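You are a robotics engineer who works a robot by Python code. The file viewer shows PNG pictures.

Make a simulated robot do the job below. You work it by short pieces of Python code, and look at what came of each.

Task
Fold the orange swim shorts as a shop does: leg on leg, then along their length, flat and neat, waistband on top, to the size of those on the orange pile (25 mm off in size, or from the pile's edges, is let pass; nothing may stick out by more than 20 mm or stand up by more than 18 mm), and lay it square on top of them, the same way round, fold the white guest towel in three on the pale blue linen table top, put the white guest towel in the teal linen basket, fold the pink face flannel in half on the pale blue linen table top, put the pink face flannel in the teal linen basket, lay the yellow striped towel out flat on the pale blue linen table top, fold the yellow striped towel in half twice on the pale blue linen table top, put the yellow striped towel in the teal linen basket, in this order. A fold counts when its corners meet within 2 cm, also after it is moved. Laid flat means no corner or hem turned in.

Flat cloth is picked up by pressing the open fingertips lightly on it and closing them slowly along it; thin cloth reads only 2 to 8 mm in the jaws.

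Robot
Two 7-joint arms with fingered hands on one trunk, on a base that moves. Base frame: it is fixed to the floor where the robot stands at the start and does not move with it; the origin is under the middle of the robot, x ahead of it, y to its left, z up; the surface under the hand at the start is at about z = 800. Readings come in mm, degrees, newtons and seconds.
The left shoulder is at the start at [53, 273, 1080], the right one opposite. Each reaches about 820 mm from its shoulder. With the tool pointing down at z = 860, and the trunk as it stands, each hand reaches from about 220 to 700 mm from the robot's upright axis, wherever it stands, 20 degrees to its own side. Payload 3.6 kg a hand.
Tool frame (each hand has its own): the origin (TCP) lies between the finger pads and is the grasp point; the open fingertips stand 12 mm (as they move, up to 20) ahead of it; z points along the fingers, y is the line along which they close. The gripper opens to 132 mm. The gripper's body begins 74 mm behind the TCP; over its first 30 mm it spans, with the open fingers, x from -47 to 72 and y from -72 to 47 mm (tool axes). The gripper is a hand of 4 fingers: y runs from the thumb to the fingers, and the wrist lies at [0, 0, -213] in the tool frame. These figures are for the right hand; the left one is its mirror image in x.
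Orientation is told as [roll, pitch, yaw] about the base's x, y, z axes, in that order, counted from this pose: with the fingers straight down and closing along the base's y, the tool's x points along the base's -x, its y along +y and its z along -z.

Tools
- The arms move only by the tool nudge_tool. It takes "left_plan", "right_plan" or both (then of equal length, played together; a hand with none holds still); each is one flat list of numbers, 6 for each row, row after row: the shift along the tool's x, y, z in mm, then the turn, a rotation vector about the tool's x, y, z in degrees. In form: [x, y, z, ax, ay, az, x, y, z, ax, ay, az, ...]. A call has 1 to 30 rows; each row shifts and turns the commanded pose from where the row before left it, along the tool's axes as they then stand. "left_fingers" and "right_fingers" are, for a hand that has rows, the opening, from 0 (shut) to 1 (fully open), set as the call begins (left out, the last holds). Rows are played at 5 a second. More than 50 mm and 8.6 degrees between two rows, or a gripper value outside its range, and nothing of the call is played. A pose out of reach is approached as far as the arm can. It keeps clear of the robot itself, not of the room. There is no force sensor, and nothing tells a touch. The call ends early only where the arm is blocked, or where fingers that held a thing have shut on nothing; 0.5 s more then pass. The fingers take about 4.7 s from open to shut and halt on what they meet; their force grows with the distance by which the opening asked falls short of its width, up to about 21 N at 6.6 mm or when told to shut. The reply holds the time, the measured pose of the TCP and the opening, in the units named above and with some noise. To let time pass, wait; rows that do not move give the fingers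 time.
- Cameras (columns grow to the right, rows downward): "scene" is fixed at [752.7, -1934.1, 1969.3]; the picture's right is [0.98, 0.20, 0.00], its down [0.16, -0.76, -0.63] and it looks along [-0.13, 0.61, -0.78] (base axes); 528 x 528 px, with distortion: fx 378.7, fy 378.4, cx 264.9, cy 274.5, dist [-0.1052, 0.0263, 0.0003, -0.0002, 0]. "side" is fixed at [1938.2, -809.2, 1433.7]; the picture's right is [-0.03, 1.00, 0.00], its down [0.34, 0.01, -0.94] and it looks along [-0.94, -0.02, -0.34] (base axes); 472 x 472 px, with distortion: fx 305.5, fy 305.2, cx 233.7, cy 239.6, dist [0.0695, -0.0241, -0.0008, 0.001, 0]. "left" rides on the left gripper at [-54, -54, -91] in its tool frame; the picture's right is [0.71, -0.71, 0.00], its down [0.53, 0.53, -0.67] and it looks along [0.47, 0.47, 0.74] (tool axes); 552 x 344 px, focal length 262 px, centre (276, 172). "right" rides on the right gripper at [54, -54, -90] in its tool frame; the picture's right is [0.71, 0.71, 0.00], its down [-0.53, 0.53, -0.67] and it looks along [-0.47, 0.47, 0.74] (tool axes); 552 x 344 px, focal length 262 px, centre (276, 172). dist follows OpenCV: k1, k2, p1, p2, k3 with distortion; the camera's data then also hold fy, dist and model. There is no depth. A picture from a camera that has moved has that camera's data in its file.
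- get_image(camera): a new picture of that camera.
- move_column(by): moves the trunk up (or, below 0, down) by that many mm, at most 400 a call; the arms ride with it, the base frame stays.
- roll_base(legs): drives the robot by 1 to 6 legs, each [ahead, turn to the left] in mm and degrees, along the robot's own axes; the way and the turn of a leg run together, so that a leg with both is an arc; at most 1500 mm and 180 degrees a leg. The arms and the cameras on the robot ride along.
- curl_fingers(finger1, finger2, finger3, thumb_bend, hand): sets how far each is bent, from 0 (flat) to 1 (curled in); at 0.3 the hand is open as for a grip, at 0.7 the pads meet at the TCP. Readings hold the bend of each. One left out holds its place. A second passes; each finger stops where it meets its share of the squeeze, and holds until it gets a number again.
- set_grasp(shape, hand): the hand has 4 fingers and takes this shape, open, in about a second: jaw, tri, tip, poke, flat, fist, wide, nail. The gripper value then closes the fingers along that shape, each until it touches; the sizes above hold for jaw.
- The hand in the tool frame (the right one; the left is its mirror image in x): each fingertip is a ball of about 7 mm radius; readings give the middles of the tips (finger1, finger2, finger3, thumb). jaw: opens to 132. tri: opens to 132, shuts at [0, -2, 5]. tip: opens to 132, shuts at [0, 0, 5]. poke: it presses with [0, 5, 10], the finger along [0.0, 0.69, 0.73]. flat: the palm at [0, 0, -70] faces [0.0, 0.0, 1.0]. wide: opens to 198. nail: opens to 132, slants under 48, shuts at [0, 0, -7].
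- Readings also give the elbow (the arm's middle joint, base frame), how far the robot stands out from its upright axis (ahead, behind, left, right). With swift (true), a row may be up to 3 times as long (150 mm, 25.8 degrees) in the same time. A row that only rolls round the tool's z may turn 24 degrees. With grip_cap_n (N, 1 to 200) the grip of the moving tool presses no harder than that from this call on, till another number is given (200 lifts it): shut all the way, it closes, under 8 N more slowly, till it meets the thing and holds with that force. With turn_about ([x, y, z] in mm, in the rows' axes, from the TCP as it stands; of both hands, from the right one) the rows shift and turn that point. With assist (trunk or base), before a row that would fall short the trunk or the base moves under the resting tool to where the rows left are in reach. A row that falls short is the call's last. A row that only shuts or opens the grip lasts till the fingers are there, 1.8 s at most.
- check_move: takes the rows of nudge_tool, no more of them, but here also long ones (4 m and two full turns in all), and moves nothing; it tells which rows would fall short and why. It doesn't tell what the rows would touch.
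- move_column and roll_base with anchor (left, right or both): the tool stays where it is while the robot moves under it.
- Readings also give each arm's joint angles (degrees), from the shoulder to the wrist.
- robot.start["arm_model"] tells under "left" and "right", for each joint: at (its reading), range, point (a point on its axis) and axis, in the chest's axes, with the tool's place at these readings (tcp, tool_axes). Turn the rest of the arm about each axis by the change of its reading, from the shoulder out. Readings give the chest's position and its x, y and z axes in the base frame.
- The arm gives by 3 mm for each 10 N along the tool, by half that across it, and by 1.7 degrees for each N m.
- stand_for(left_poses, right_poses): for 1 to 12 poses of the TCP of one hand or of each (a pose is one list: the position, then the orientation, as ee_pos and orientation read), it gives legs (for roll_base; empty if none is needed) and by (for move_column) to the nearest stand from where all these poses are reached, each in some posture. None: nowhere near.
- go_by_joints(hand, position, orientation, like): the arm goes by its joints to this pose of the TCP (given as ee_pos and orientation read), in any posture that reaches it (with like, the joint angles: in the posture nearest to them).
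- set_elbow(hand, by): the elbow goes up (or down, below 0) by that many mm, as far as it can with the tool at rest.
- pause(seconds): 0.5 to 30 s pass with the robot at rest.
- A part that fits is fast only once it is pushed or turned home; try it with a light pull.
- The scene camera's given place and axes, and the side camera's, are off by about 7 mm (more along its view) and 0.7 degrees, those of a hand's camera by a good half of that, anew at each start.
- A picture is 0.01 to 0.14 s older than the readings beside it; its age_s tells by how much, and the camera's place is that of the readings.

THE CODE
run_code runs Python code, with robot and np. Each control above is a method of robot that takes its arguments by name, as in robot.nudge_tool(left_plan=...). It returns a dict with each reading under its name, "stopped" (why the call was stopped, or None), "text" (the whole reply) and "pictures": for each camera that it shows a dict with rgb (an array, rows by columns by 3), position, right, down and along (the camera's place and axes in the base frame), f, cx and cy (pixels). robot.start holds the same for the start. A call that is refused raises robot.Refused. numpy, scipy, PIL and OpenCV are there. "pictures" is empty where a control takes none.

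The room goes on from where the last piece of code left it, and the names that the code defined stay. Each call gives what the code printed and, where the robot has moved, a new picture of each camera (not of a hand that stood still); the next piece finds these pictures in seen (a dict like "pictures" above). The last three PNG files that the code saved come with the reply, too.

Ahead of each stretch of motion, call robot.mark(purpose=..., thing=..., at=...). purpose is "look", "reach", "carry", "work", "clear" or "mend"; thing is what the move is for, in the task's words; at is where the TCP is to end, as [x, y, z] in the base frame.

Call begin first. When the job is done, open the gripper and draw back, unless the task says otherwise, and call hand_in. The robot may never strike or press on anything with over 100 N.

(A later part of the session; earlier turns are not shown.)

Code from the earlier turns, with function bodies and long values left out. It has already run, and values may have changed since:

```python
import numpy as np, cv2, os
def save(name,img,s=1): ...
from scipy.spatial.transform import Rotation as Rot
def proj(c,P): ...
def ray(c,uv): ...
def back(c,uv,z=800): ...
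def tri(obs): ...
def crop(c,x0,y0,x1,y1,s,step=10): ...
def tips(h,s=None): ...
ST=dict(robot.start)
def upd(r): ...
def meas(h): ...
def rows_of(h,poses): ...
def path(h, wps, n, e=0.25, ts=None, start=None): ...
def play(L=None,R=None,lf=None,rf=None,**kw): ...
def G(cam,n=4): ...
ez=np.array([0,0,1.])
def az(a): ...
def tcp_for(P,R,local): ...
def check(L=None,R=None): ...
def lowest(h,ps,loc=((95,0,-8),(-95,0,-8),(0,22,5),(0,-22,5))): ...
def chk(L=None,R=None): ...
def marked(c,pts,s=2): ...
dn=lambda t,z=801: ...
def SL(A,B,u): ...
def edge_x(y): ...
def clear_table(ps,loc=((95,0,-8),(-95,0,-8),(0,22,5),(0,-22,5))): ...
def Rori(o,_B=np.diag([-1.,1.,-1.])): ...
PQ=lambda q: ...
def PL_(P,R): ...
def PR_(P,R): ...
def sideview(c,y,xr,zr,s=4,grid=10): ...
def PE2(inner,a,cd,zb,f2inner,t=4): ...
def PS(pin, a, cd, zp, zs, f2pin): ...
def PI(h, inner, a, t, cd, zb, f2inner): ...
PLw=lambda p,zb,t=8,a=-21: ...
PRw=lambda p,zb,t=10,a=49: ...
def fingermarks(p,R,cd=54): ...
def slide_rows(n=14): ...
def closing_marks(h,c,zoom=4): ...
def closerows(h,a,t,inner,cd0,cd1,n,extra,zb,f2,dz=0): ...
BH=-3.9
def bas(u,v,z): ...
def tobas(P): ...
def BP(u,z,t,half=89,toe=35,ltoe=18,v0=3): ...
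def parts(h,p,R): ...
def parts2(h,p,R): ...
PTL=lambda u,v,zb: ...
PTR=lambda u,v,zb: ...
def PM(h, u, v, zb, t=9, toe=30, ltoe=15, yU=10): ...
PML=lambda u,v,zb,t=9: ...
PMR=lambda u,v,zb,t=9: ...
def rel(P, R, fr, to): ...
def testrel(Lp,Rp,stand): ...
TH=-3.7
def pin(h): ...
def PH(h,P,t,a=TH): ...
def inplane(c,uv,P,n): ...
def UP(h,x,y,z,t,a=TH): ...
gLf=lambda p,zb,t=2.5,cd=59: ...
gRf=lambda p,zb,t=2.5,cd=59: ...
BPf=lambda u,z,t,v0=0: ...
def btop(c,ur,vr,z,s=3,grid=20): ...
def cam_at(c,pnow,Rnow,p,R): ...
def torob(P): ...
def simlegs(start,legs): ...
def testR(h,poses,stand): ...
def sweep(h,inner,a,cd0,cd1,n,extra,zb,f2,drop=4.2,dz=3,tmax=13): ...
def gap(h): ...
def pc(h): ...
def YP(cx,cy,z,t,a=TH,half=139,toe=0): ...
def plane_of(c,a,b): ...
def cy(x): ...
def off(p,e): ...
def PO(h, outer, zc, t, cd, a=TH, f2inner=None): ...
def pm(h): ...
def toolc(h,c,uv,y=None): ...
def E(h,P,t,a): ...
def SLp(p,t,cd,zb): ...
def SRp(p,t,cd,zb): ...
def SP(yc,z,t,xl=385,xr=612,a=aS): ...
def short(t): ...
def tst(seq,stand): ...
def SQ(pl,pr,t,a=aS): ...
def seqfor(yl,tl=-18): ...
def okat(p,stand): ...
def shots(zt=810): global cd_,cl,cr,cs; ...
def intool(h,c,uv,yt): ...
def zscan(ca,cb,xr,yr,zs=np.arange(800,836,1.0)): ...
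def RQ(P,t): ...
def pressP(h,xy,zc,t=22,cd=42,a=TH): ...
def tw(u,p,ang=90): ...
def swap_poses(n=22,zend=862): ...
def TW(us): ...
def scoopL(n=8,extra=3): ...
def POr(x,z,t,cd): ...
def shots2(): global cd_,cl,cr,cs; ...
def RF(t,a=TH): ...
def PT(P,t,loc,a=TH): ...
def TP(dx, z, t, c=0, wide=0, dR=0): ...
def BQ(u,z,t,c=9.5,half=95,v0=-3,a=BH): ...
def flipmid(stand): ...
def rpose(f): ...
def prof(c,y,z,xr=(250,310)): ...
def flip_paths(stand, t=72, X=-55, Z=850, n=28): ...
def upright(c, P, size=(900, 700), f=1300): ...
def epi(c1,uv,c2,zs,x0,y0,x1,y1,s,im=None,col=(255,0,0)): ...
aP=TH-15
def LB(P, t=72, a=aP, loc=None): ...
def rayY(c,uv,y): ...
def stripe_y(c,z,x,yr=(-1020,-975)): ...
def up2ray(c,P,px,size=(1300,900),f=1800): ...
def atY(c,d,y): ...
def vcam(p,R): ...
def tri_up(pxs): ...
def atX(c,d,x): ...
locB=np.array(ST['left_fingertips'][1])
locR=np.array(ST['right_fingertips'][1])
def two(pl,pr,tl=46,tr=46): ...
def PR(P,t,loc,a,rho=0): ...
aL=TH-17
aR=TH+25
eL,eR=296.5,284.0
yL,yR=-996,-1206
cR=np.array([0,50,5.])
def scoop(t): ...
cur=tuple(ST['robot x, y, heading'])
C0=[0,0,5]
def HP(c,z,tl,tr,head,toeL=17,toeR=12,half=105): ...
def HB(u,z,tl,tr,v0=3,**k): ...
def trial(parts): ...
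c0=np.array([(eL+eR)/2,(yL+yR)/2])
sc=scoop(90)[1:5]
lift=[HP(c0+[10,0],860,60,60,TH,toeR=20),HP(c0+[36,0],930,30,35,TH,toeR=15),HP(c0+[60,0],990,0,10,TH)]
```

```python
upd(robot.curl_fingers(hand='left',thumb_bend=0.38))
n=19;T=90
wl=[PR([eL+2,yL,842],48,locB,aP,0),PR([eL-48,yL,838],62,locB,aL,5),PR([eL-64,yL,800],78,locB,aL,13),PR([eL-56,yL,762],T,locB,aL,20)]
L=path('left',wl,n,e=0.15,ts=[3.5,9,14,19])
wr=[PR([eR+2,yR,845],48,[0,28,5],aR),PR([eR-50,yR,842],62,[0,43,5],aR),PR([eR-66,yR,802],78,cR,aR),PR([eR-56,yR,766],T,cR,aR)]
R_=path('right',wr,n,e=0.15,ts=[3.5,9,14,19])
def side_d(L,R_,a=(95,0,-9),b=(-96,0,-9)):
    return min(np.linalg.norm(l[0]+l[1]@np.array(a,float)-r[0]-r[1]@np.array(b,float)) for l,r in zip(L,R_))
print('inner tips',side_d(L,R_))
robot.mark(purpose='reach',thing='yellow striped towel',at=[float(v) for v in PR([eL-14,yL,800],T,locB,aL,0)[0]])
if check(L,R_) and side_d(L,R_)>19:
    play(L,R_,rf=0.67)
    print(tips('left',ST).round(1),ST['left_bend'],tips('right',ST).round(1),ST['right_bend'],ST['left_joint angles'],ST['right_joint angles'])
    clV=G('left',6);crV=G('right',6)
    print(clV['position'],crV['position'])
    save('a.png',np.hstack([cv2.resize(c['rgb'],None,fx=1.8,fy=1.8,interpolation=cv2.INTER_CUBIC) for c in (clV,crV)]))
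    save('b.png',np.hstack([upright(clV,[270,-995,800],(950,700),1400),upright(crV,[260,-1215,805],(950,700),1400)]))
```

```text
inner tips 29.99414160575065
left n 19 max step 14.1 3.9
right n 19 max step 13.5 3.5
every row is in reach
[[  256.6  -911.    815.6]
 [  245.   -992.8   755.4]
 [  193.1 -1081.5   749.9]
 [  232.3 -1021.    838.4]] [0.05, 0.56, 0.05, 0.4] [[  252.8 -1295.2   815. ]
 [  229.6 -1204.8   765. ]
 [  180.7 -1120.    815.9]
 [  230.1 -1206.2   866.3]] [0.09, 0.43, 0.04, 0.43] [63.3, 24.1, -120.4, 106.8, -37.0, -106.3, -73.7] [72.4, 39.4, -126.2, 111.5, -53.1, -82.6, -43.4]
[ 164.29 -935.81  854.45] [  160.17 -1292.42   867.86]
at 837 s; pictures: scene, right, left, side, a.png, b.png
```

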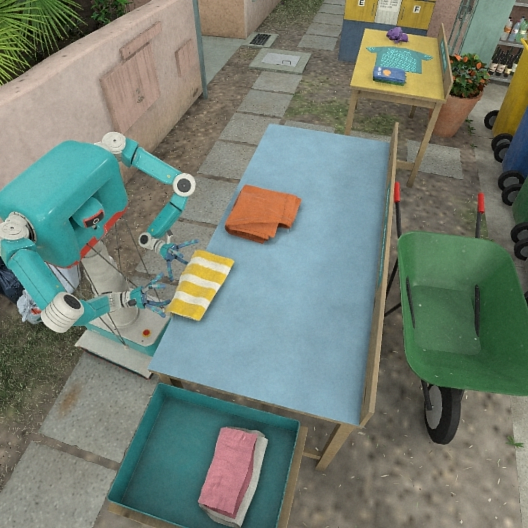

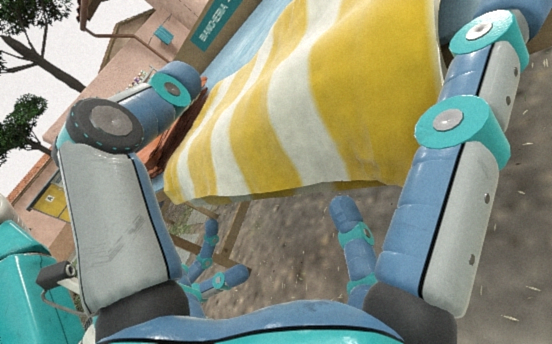

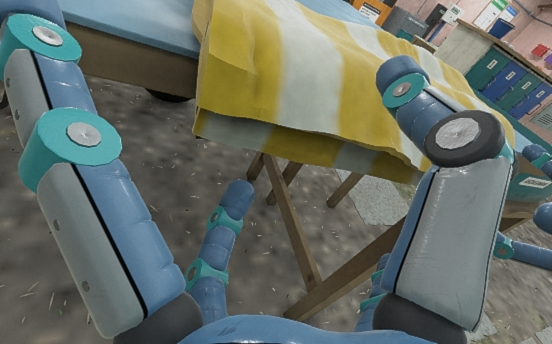

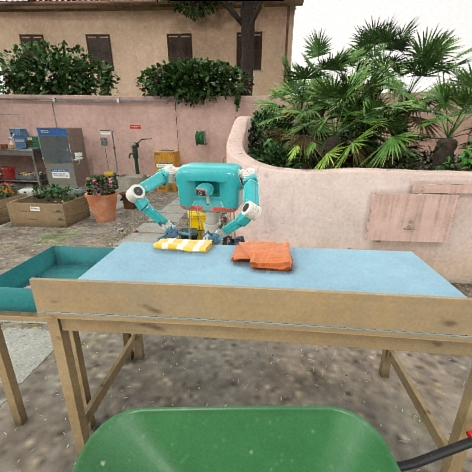

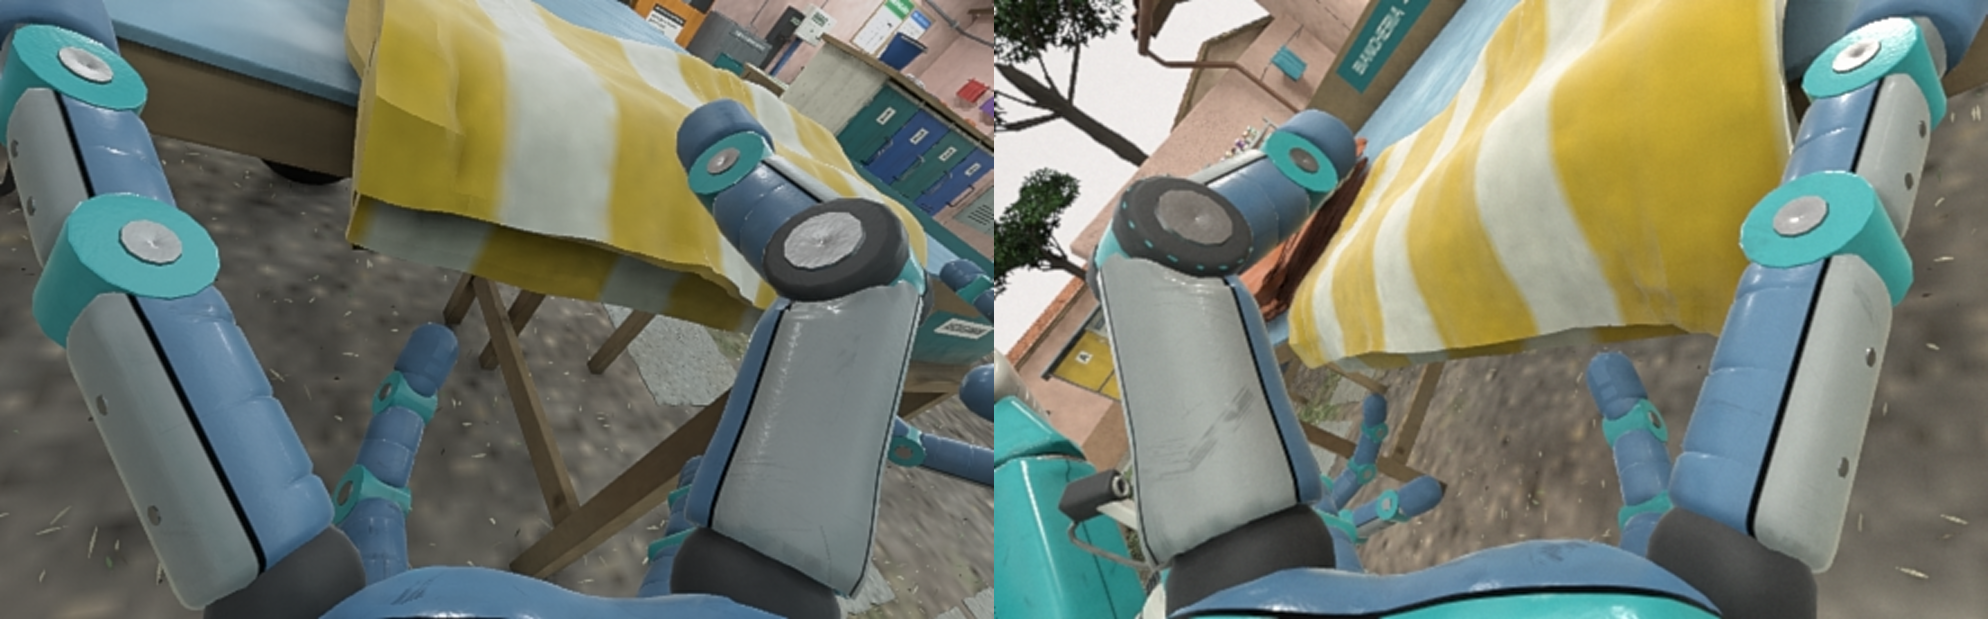

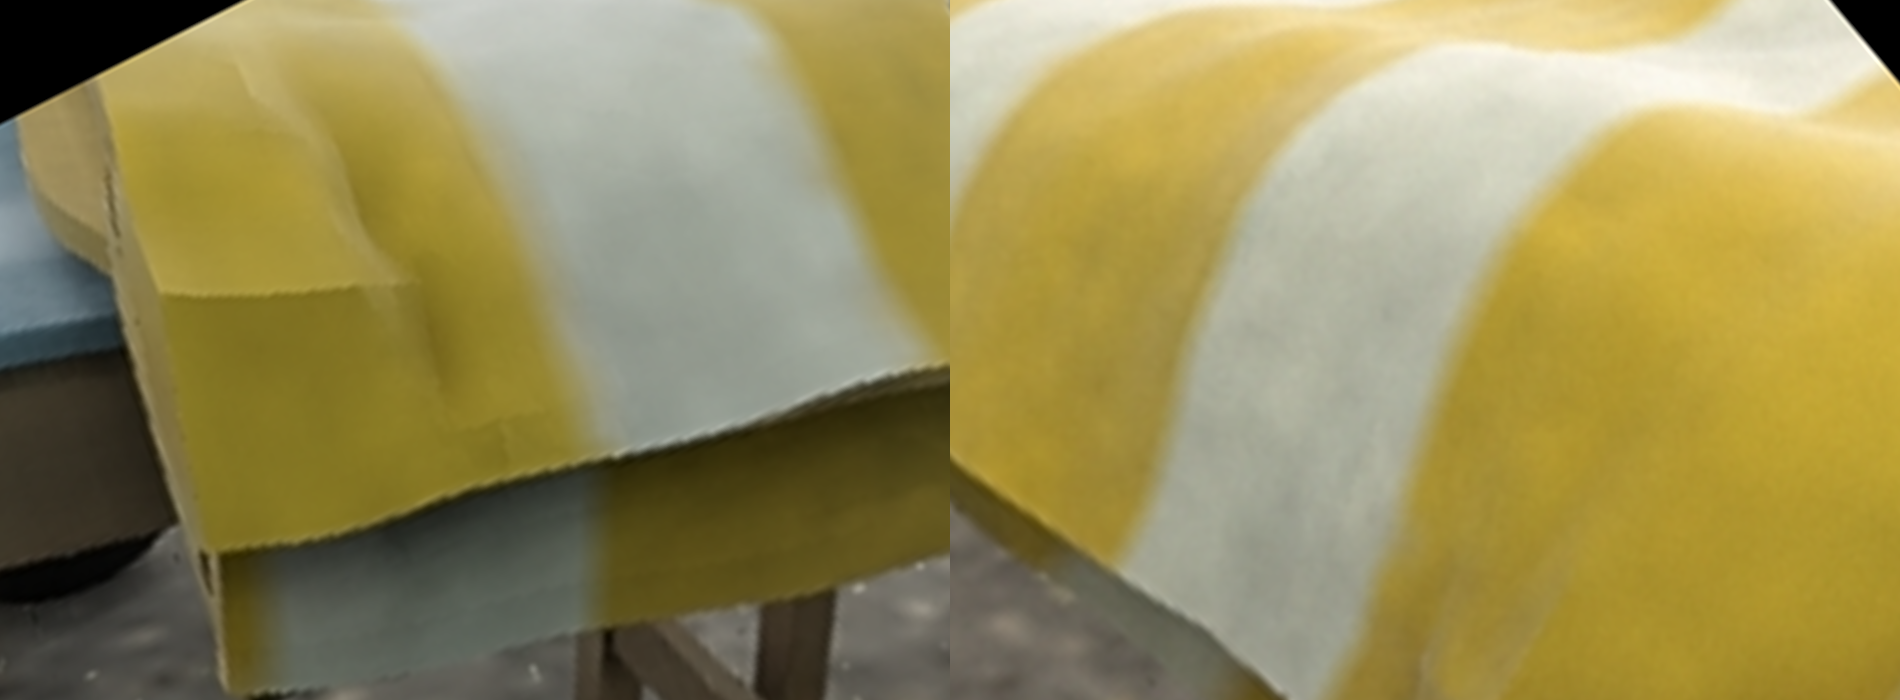

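```python
clW=G('left');crW=G('right');csW=G('scene');cdW=G('side')
for h in ('left','right'):
    print(h,np.round(ST[h+'_ee_pos'],1),np.round(ST[h+'_orientation'],1));print(tips(h,ST).round(1));print(np.round(ST[h+'_fingertips'],1))
print(clW['position'],crW['position'])
print({k:v for k,v in ST.items() if 'finger' in k and 'tips' not in k})
print(TH,aL,aR,eL,eR,yL,yR)
save('a.png',np.vstack([cv2.resize(clW['rgb'],None,fx=2,fy=2,interpolation=cv2.INTER_CUBIC),cv2.resize(crW['rgb'],None,fx=2,fy=2,interpolation=cv2.INTER_CUBIC)]))
save('b.png',np.vstack([upright(clW,[290,-990,790],(1000,600),700),upright(crW,[280,-1205,790],(1000,600),700)]))
save('c.png',np.hstack([cv2.resize(csW['rgb'],None,fx=1.7,fy=1.7,interpolation=cv2.INTER_CUBIC)[:800],cv2.resize(cdW['rgb'],None,fx=1.7,fy=1.7,interpolation=cv2.INTER_CUBIC)[:800]]))
```

```text
left [ 234.6 -999.9  782.6] [-89.7 -20.1  69.4]
[[  256.6  -911.    815.6]
 [  245.   -992.8   755.4]
 [  193.1 -1081.5   749.9]
 [  232.3 -1021.    838.4]]
[[-96.8   0.3 -10.7]
 [ -0.3  29.    7.4]
 [ 96.7  -0.5 -10.1]
 [  0.1 -59.5   5. ]]
right [  225.  -1207.4   815.3] [-89.9  -0.1 111.3]
[[  252.8 -1295.2   815. ]
 [  229.6 -1204.8   765. ]
 [  180.7 -1120.    815.9]
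 [  230.1 -1206.2   866.3]]
[[ 91.9   0.2  -6. ]
 [ -0.7  50.3   5.3]
 [-97.5  -0.4  -9.5]
 [  0.6 -51.    5.1]]
[ 164.29 -935.81  854.45] [  160.17 -1292.42   867.86]
{}
-3.7 -20.7 21.3 296.5 284.0 -996 -1206
at 837 s; pictures: a.png, b.png, c.png
```

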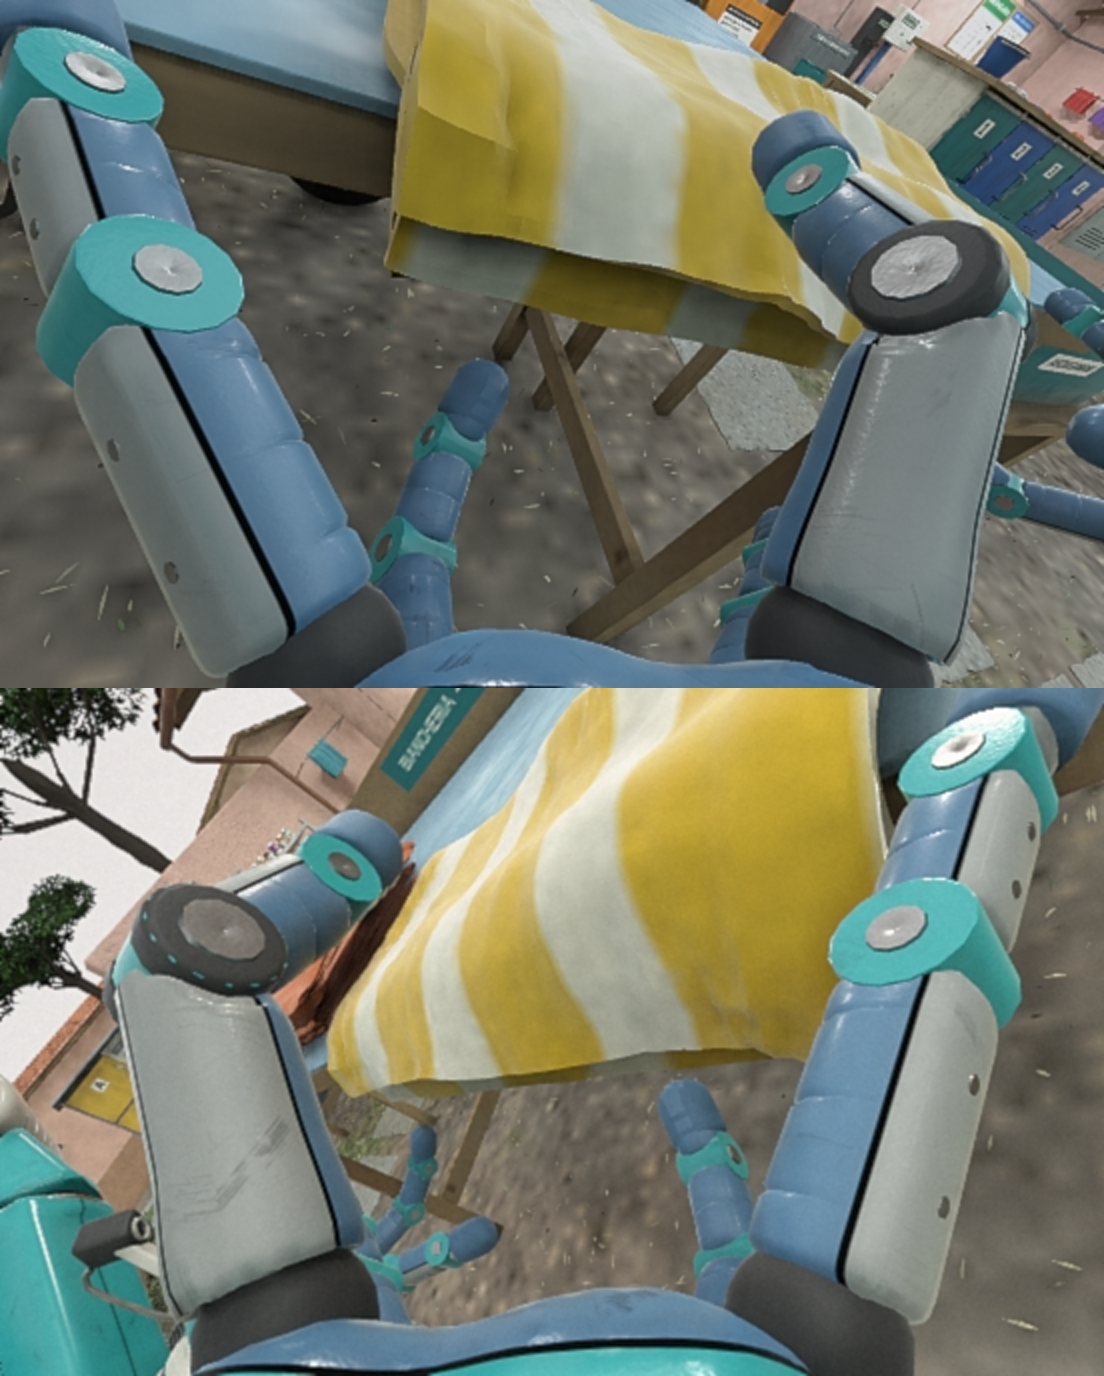

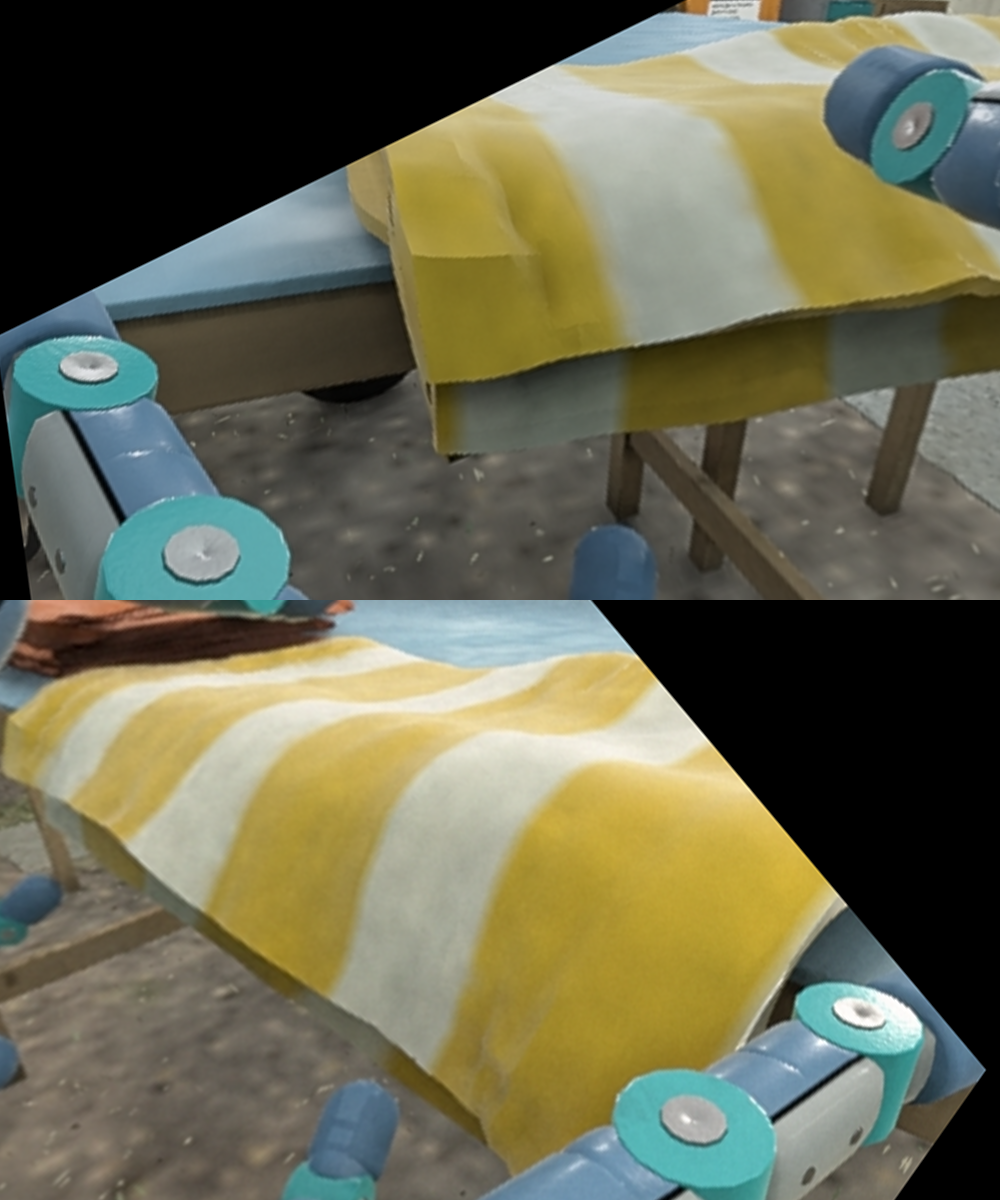

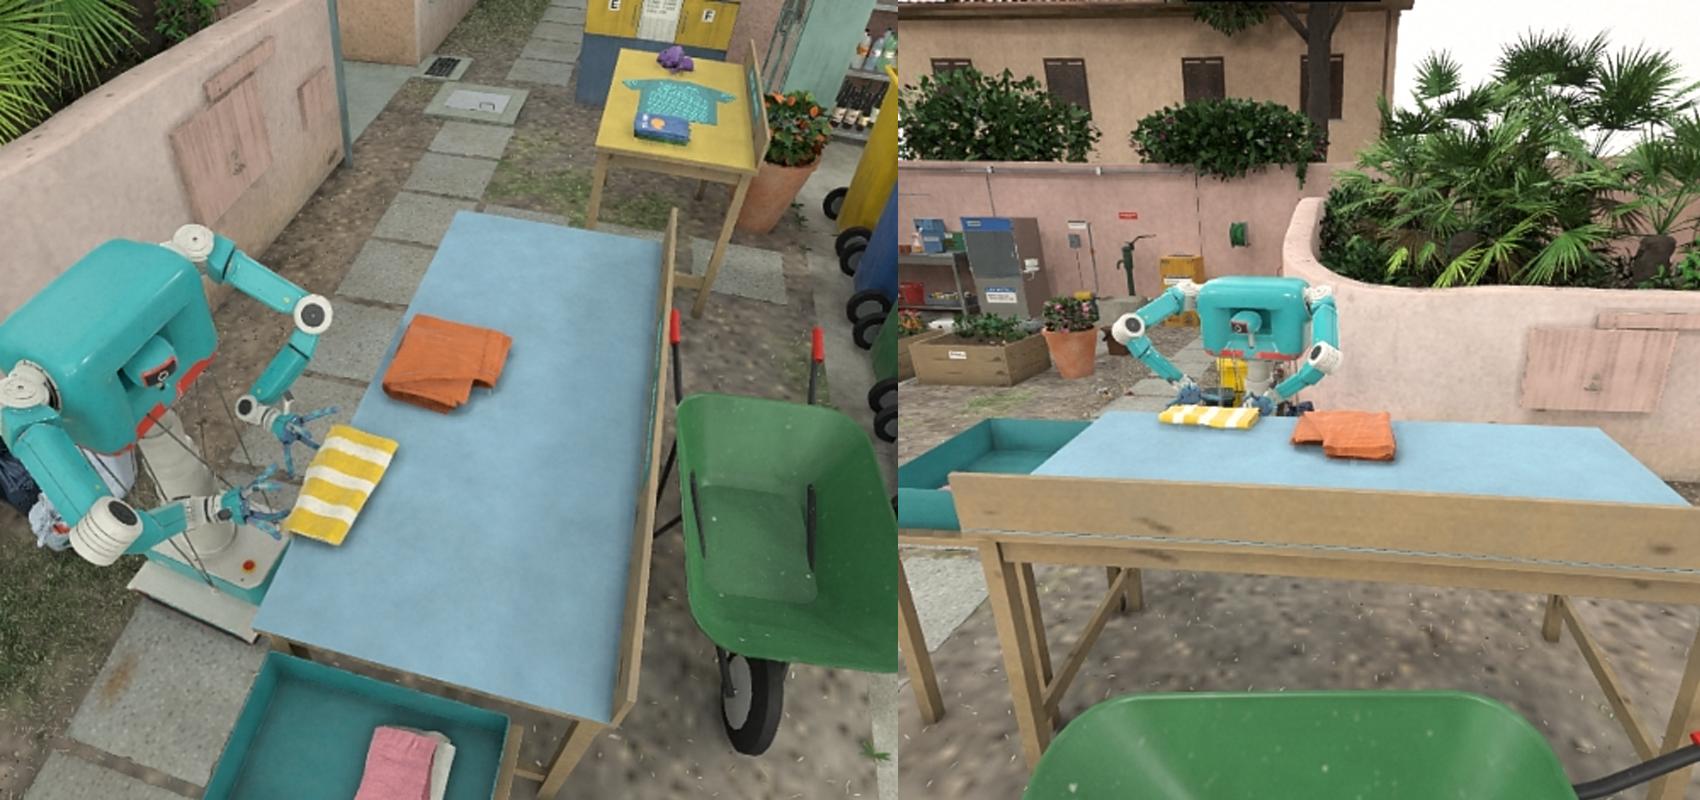

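```python
def gam(im,g=0.7):return (255*(im/255.)**g).astype(np.uint8)
save('a.png',gam(crop(clW,170,20,450,200,5)))
save('b.png',gam(crop(crW,150,130,430,230,5)))
```

```text
at 837 s; pictures: a.png, b.png
```

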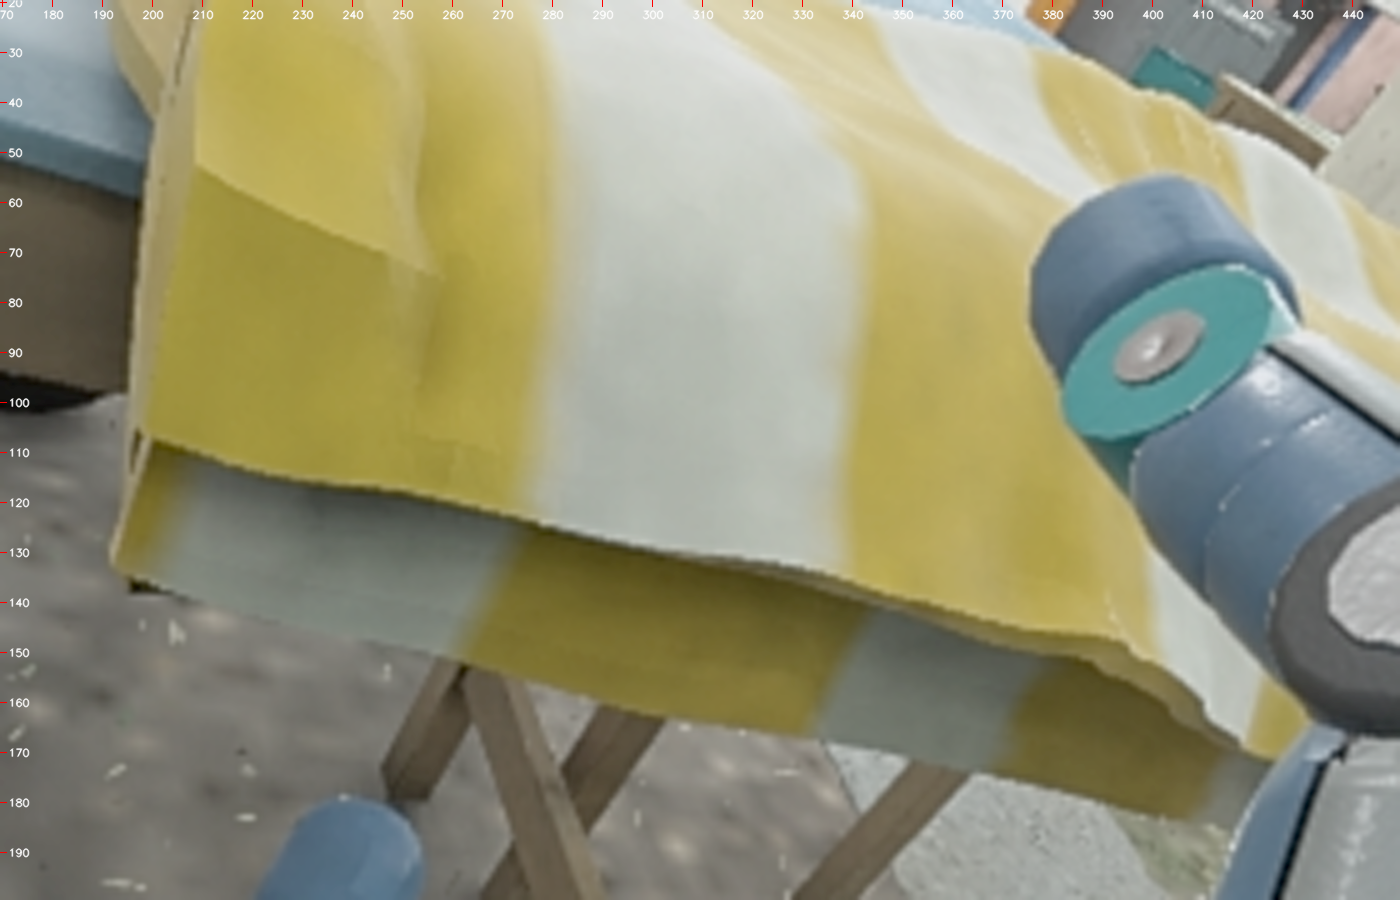

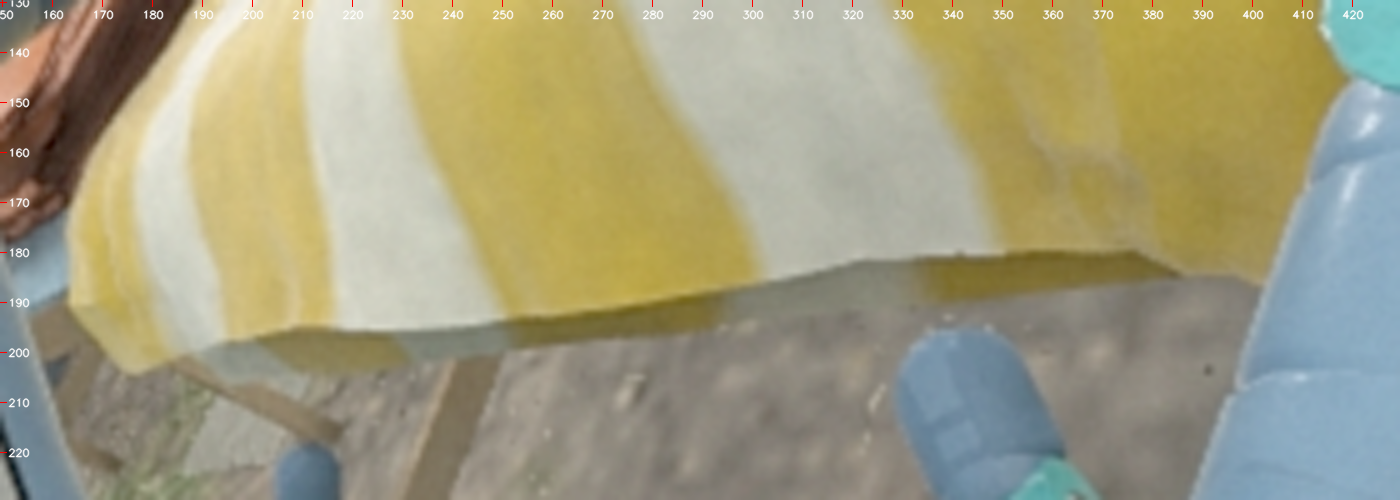

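```python
for n_,a_,b_ in [('s1',(276,124),(184,202)),('s2',(339,135),(194,198)),('s3',(402,152),(216,195)),('s4',(419,169),(250,193)),('t3',(332,167),(197,205)),('t4',(370,174),(211,205)),('t5',(410,183),(232,202)),('c4',(199,107),(176,204))]:
    X_,r_=tri([(clW,a_),(crW,b_)]);print(n_,X_.round(1),r_,'rel edge',round(float(X_[0]-edge_x(X_[1])),1))
print(edge_x(-996),edge_x(-1206))
def rayE(c,uv,dx):
    # intersect ray with the vertical plane dx in front of (negative) the table edge
    d=back(c,uv,700)-c['position'];p=c['position']
    k=(eL-eR)/(yL-yR)
    t=(eL+k*(p[1]-yL)+dx-p[0])/(d[0]-k*d[1]);return (p+d*t).round(1)
for n_,c_,uv in [('L3 corner',clW,(193,133)),('L2 corner',clW,(196,138)),('t1',clW,(202,137)),('t2',clW,(262,152)),('t3',clW,(332,167)),('c4',clW,(199,107)),('s1',clW,(276,124)),('t7',crW,(293,195)),('t8',crW,(333,190)),('s5',crW,(302,185)),('s6',crW,(349,180)),('end',crW,(400,186))]:
    print(n_,[tuple(rayE(c_,uv,d_)) for d_ in(-10,-20,-30,-40)])
print('table edge top',rayE(clW,(170,43),0),rayE(clW,(197,53),0),'bottom',rayE(clW,(170,93),0),rayE(clW,(194,98),0))
```

```text
s1 [  260.2 -1005.1   787. ] [3.0, 3.0] rel edge -44.1
s2 [  255.4 -1043.7   790.7] [2.7, 2.7] rel edge -46.5
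s3 [  247.8 -1095.6   791.3] [2.8, 2.8] rel edge -50.8
s4 [  247.5 -1131.1   779.9] [1.9, 1.9] rel edge -48.8
t3 [  247.6 -1042.4   780.2] [2.7, 2.7] rel edge -54.4
t4 [  243.7 -1072.9   779.3] [1.7, 1.7] rel edge -56.3
t5 [  239.1 -1111.8   779. ] [2.4, 2.4] rel edge -58.5
c4 [ 266.2 -967.4  784.2] [3.3, 3.3] rel edge -40.5
304.9348778960551 291.522229179712
L3 corner [(np.float64(287.8), np.float64(-974.1), np.float64(755.9)), (np.float64(278.0), np.float64(-971.1), np.float64(763.7)), (np.float64(268.2), np.float64(-968.0), np.float64(771.6)), (np.float64(258.3), np.float64(-965.0), np.float64(779.4))]
L2 corner [(np.float64(287.7), np.float64(-976.6), np.float64(752.6)), (np.float64(277.8), np.float64(-973.4), np.float64(760.7)), (np.float64(268.0), np.float64(-970.1), np.float64(768.8)), (np.float64(258.2), np.float64(-966.9), np.float64(776.9))]
t1 [(np.float64(287.5), np.float64(-979.8), np.float64(754.1)), (np.float64(277.7), np.float64(-976.3), np.float64(762.0)), (np.float64(267.9), np.float64(-972.8), np.float64(770.0)), (np.float64(258.1), np.float64(-969.3), np.float64(778.0))]
t2 [(np.float64(284.9), np.float64(-1022.1), np.float64(749.6)), (np.float64(275.4), np.float64(-1015.2), np.float64(757.9)), (np.float64(265.8), np.float64(-1008.3), np.float64(766.3)), (np.float64(256.2), np.float64(-1001.5), np.float64(774.6))]
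t3 [(np.float64(281.0), np.float64(-1088.6), np.float64(745.1)), (np.float64(271.7), np.float64(-1076.5), np.float64(753.8)), (np.float64(262.4), np.float64(-1064.3), np.float64(762.5)), (np.float64(253.2), np.float64(-1052.2), np.float64(771.2))]
c4 [(np.float64(287.9), np.float64(-973.2), np.float64(774.1)), (np.float64(278.0), np.float64(-970.2), np.float64(780.5)), (np.float64(268.2), np.float64(-967.3), np.float64(786.9)), (np.float64(258.4), np.float64(-964.3), np.float64(793.3))]
s1 [(np.float64(285.0), np.float64(-1021.3), np.float64(774.0)), (np.float64(275.4), np.float64(-1014.5), np.float64(780.4)), (np.float64(265.8), np.float64(-1007.7), np.float64(786.8)), (np.float64(256.2), np.float64(-1000.9), np.float64(793.2))]
t7 [(np.float64(279.5), np.float64(-1113.5), np.float64(722.7)), (np.float64(268.5), np.float64(-1130.0), np.float64(736.0)), (np.float64(257.5), np.float64(-1146.4), np.float64(749.4)), (np.float64(246.6), np.float64(-1162.9), np.float64(762.7))]
t8 [(np.float64(276.8), np.float64(-1159.8), np.float64(719.0)), (np.float64(266.0), np.float64(-1172.0), np.float64(732.7)), (np.float64(255.3), np.float64(-1184.2), np.float64(746.4)), (np.float64(244.6), np.float64(-1196.4), np.float64(760.1))]
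s5 [(np.float64(278.1), np.float64(-1137.1), np.float64(734.8)), (np.float64(267.2), np.float64(-1151.4), np.float64(747.0)), (np.float64(256.4), np.float64(-1165.7), np.float64(759.3)), (np.float64(245.5), np.float64(-1180.0), np.float64(771.5))]
s6 [(np.float64(275.4), np.float64(-1182.3), np.float64(728.2)), (np.float64(264.8), np.float64(-1192.4), np.float64(741.0)), (np.float64(254.2), np.float64(-1202.5), np.float64(753.9)), (np.float64(243.6), np.float64(-1212.7), np.float64(766.7))]
end [(np.float64(273.6), np.float64(-1212.9), np.float64(709.2)), (np.float64(263.2), np.float64(-1220.3), np.float64(723.8)), (np.float64(252.7), np.float64(-1227.6), np.float64(738.4)), (np.float64(242.3), np.float64(-1234.9), np.float64(753.0))]
table edge top [ 298.9 -955.2  798.9] [ 298.2 -967.9  798.2] bottom [ 298.7 -959.5  772.5] [ 297.9 -972.2  772.9]
at 837 s; pictures: none, as the robot has not moved
```

```python
def rayLoc(c,h,uv,x0=0):
    p,R=meas(h);o=R.T@(c['position']-p);d=R.T@ray(c,uv)[0];t=(x0-o[0])/d[0];return (o+d*t).round(1)
for uv in [(239,195),(226,221),(207,276),(198,315)]:print('L',uv,rayLoc(clW,'left',uv))
for uv in [(344,211),(356,238),(362,287)]:print('R',uv,rayLoc(crW,'right',uv))
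for h,c in(('left',clW),('right',crW)):print(proj(c,tips(h,ST)).round(0))
print(ST.keys())
print([ (k,ST[k]) for k in ST if 'joint' in k or 'bend' in k or 'elbow' in k])
print(locB,locR,cR)
save('a.png',np.hstack([crop(clW,160,160,280,330,5),crop(crW,300,160,420,330,5)]))
```

```text
L (239, 195) [-0.  29.5  5.2]
L (226, 221) [-0.  37.7 -7.1]
L (207, 276) [  0.   45.6 -32.9]
L (198, 315) [  0.   46.6 -48.8]
R (344, 211) [ 0.  56.9  4.9]
R (356, 238) [  0.   63.2 -10.1]
R (362, 287) [  0.   56.7 -38.7]
[[  7.  -2.]
 [240. 191.]
 [393. 267.]
 [397.  76.]]
[[511.  -8.]
 [336. 206.]
 [159. 259.]
 [177.  79.]]
dict_keys(['stopped', 'text', 't', 'left_ee_pos', 'left_orientation', 'left_gripper_width', 'left_shape', 'left_bend', 'left_fingertips', 'left_joint angles', 'left_elbow', 'right_ee_pos', 'right_orientation', 'right_gripper_width', 'right_shape', 'right_bend', 'right_fingertips', 'right_joint angles', 'right_elbow', 'trunk travel left (down, up)', 'robot x, y, heading', 'stands out', 'chest position', 'chest axes', 'pictures', 'arm_model', "left joints allow a turn about the tool's z of", "right joints allow a turn about the tool's z of", 'stopped in row 14 (left hand)', 'stopped in leg 1', 'left hand out of reach, approached as far as the arm can', 'stopped in row 6 (right hand)', 'taken'])
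[('left_bend', [0.05, 0.56, 0.05, 0.4]), ('left_joint angles', [63.3, 24.1, -120.4, 106.8, -37.0, -106.3, -73.7]), ('left_elbow', [166.3, -742.0, 961.0]), ('right_bend', [0.09, 0.43, 0.04, 0.43]), ('right_joint angles', [72.4, 39.4, -126.2, 111.5, -53.1, -82.6, -43.4]), ('right_elbow', [40.0, -1469.9, 1034.2]), ("left joints allow a turn about the tool's z of", [110.0, -280.0]), ("right joints allow a turn about the tool's z of", [360.0, -140.0])]
[-0.3 22.7  4.7] [ 0.  19.6  5.4] [ 0. 50.  5.]
at 837 s; pictures: a.png
```

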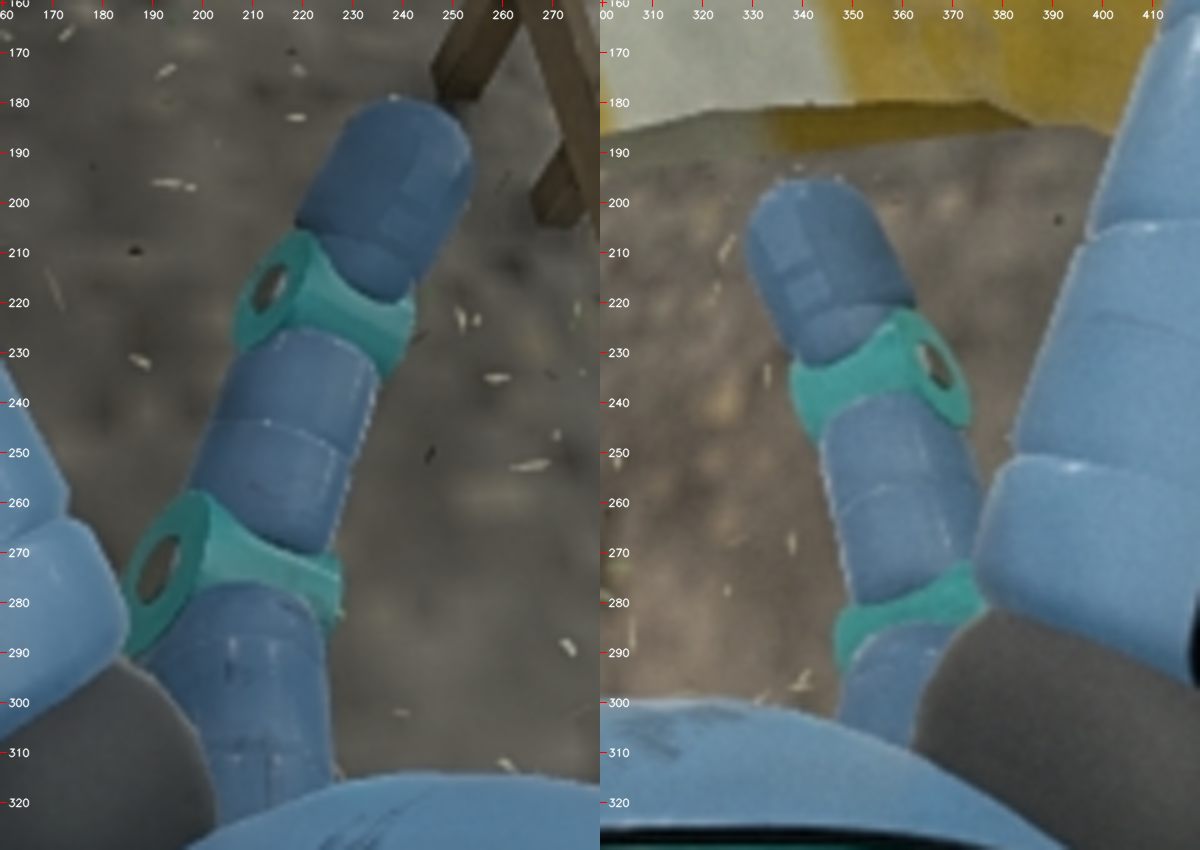

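```python
c50=np.array([0,50.,5])
TL=np.array([[-96,0,-9.],[0,50,5],[96,0,-9],[0,-50,5]]);TR=np.array([[92,0,-6.],[0,50,5],[-97.5,0,-9.5],[0,-50,5]])
aL2=TH-24
l1=PR([246,-994,755],90,c50,aL2,8);l2=PR([eL-13,yL,755],90,c50,aL2,8)
r1=PR([230,-1205,753],90,c50,aR,-8);r2=PR([eR-13,yR,753],90,c50,aR,-8)
for p_,T_ in((l1,TL),(l2,TL),(r1,TR),(r2,TR)):print((p_[0]+T_@p_[1].T).round(0).tolist())
l3=PR([eL-15,yL,814],90,C0,aL2,0);r3=PR([eR-15,yR,814],90,C0,aR,0)
L=path('left',[l1,l2,l3],24);R_=path('right',[r1,r2,r3],24)
print(check(L,R_),side_d(L,R_))
c0=np.array([(eL+eR)/2-15,(yL+yR)/2])
lift=[HP(c0+[10,0],860,60,60,TH,toeL=20,toeR=20),HP(c0+[36,0],930,30,35,TH,toeR=15),HP(c0+[60,0],990,0,10,TH)]
seq=[(l1,r1),(l2,r2),(l3,r3)]+lift
print(tst(seq,cur))
```

```text
[[275.0, -909.0, 818.0], [246.0, -994.0, 755.0], [186.0, -1078.0, 791.0], [240.0, -1006.0, 854.0]]
[[312.0, -911.0, 818.0], [284.0, -996.0, 755.0], [224.0, -1080.0, 791.0], [277.0, -1008.0, 854.0]]
[[250.0, -1287.0, 815.0], [230.0, -1205.0, 753.0], [179.0, -1114.0, 789.0], [225.0, -1192.0, 852.0]]
[[291.0, -1288.0, 815.0], [271.0, -1206.0, 753.0], [220.0, -1115.0, 789.0], [266.0, -1193.0, 852.0]]
left n 24 max step 9.9 1.4
right n 24 max step 8.5 1.2
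every row is in reach
True 37.25508672483981
['every row is in reach']
at 837 s; pictures: scene, side
```

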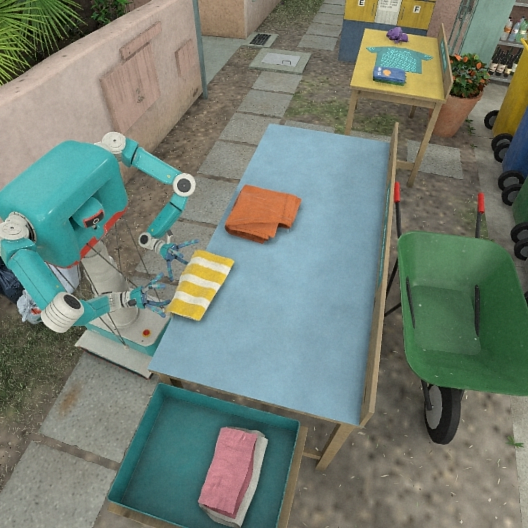

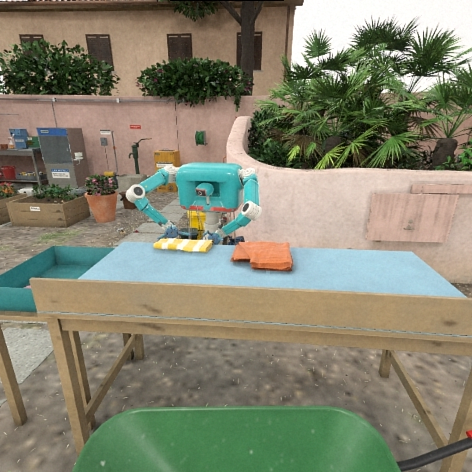

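```python
print(ST['left_shape'],ST['right_shape'])
robot.mark(purpose='reach',thing='yellow striped towel',at=[float(v) for v in l2[0]])
L=path('left',[l1,l2],18,ts=np.array([1,2.]));R_=path('right',[r1,r2],18,ts=np.array([1,2.]))
play(L,R_,lf=0.67)
for h in('left','right'):print(tips(h,ST).round(1),np.round(ST[h+'_fingertips'],1).tolist())
clX=G('left');crX=G('right')
save('a.png',np.vstack([cv2.resize(gam(clX['rgb']),None,fx=2.2,fy=2.2,interpolation=cv2.INTER_CUBIC),cv2.resize(gam(crX['rgb']),None,fx=2.2,fy=2.2,interpolation=cv2.INTER_CUBIC)]))
```

```text
fingers tip
[[  312.5  -908.1   816.4]
 [  284.4  -993.9   753.3]
 [  223.9 -1078.2   790.6]
 [  278.3 -1006.2   854.4]] [[-96.8, 0.3, -10.7], [0.1, 50.6, 4.3], [96.7, -0.5, -10.1], [-0.2, -51.5, 4.6]]
[[  293.1 -1287.6   814.4]
 [  272.9 -1204.4   752.1]
 [  221.6 -1114.    789. ]
 [  267.9 -1192.8   852.6]] [[91.9, 0.2, -6.0], [-0.7, 50.3, 5.3], [-97.5, -0.4, -9.5], [0.6, -51.0, 5.1]]
at 841 s; pictures: scene, right, left, side, a.png
```

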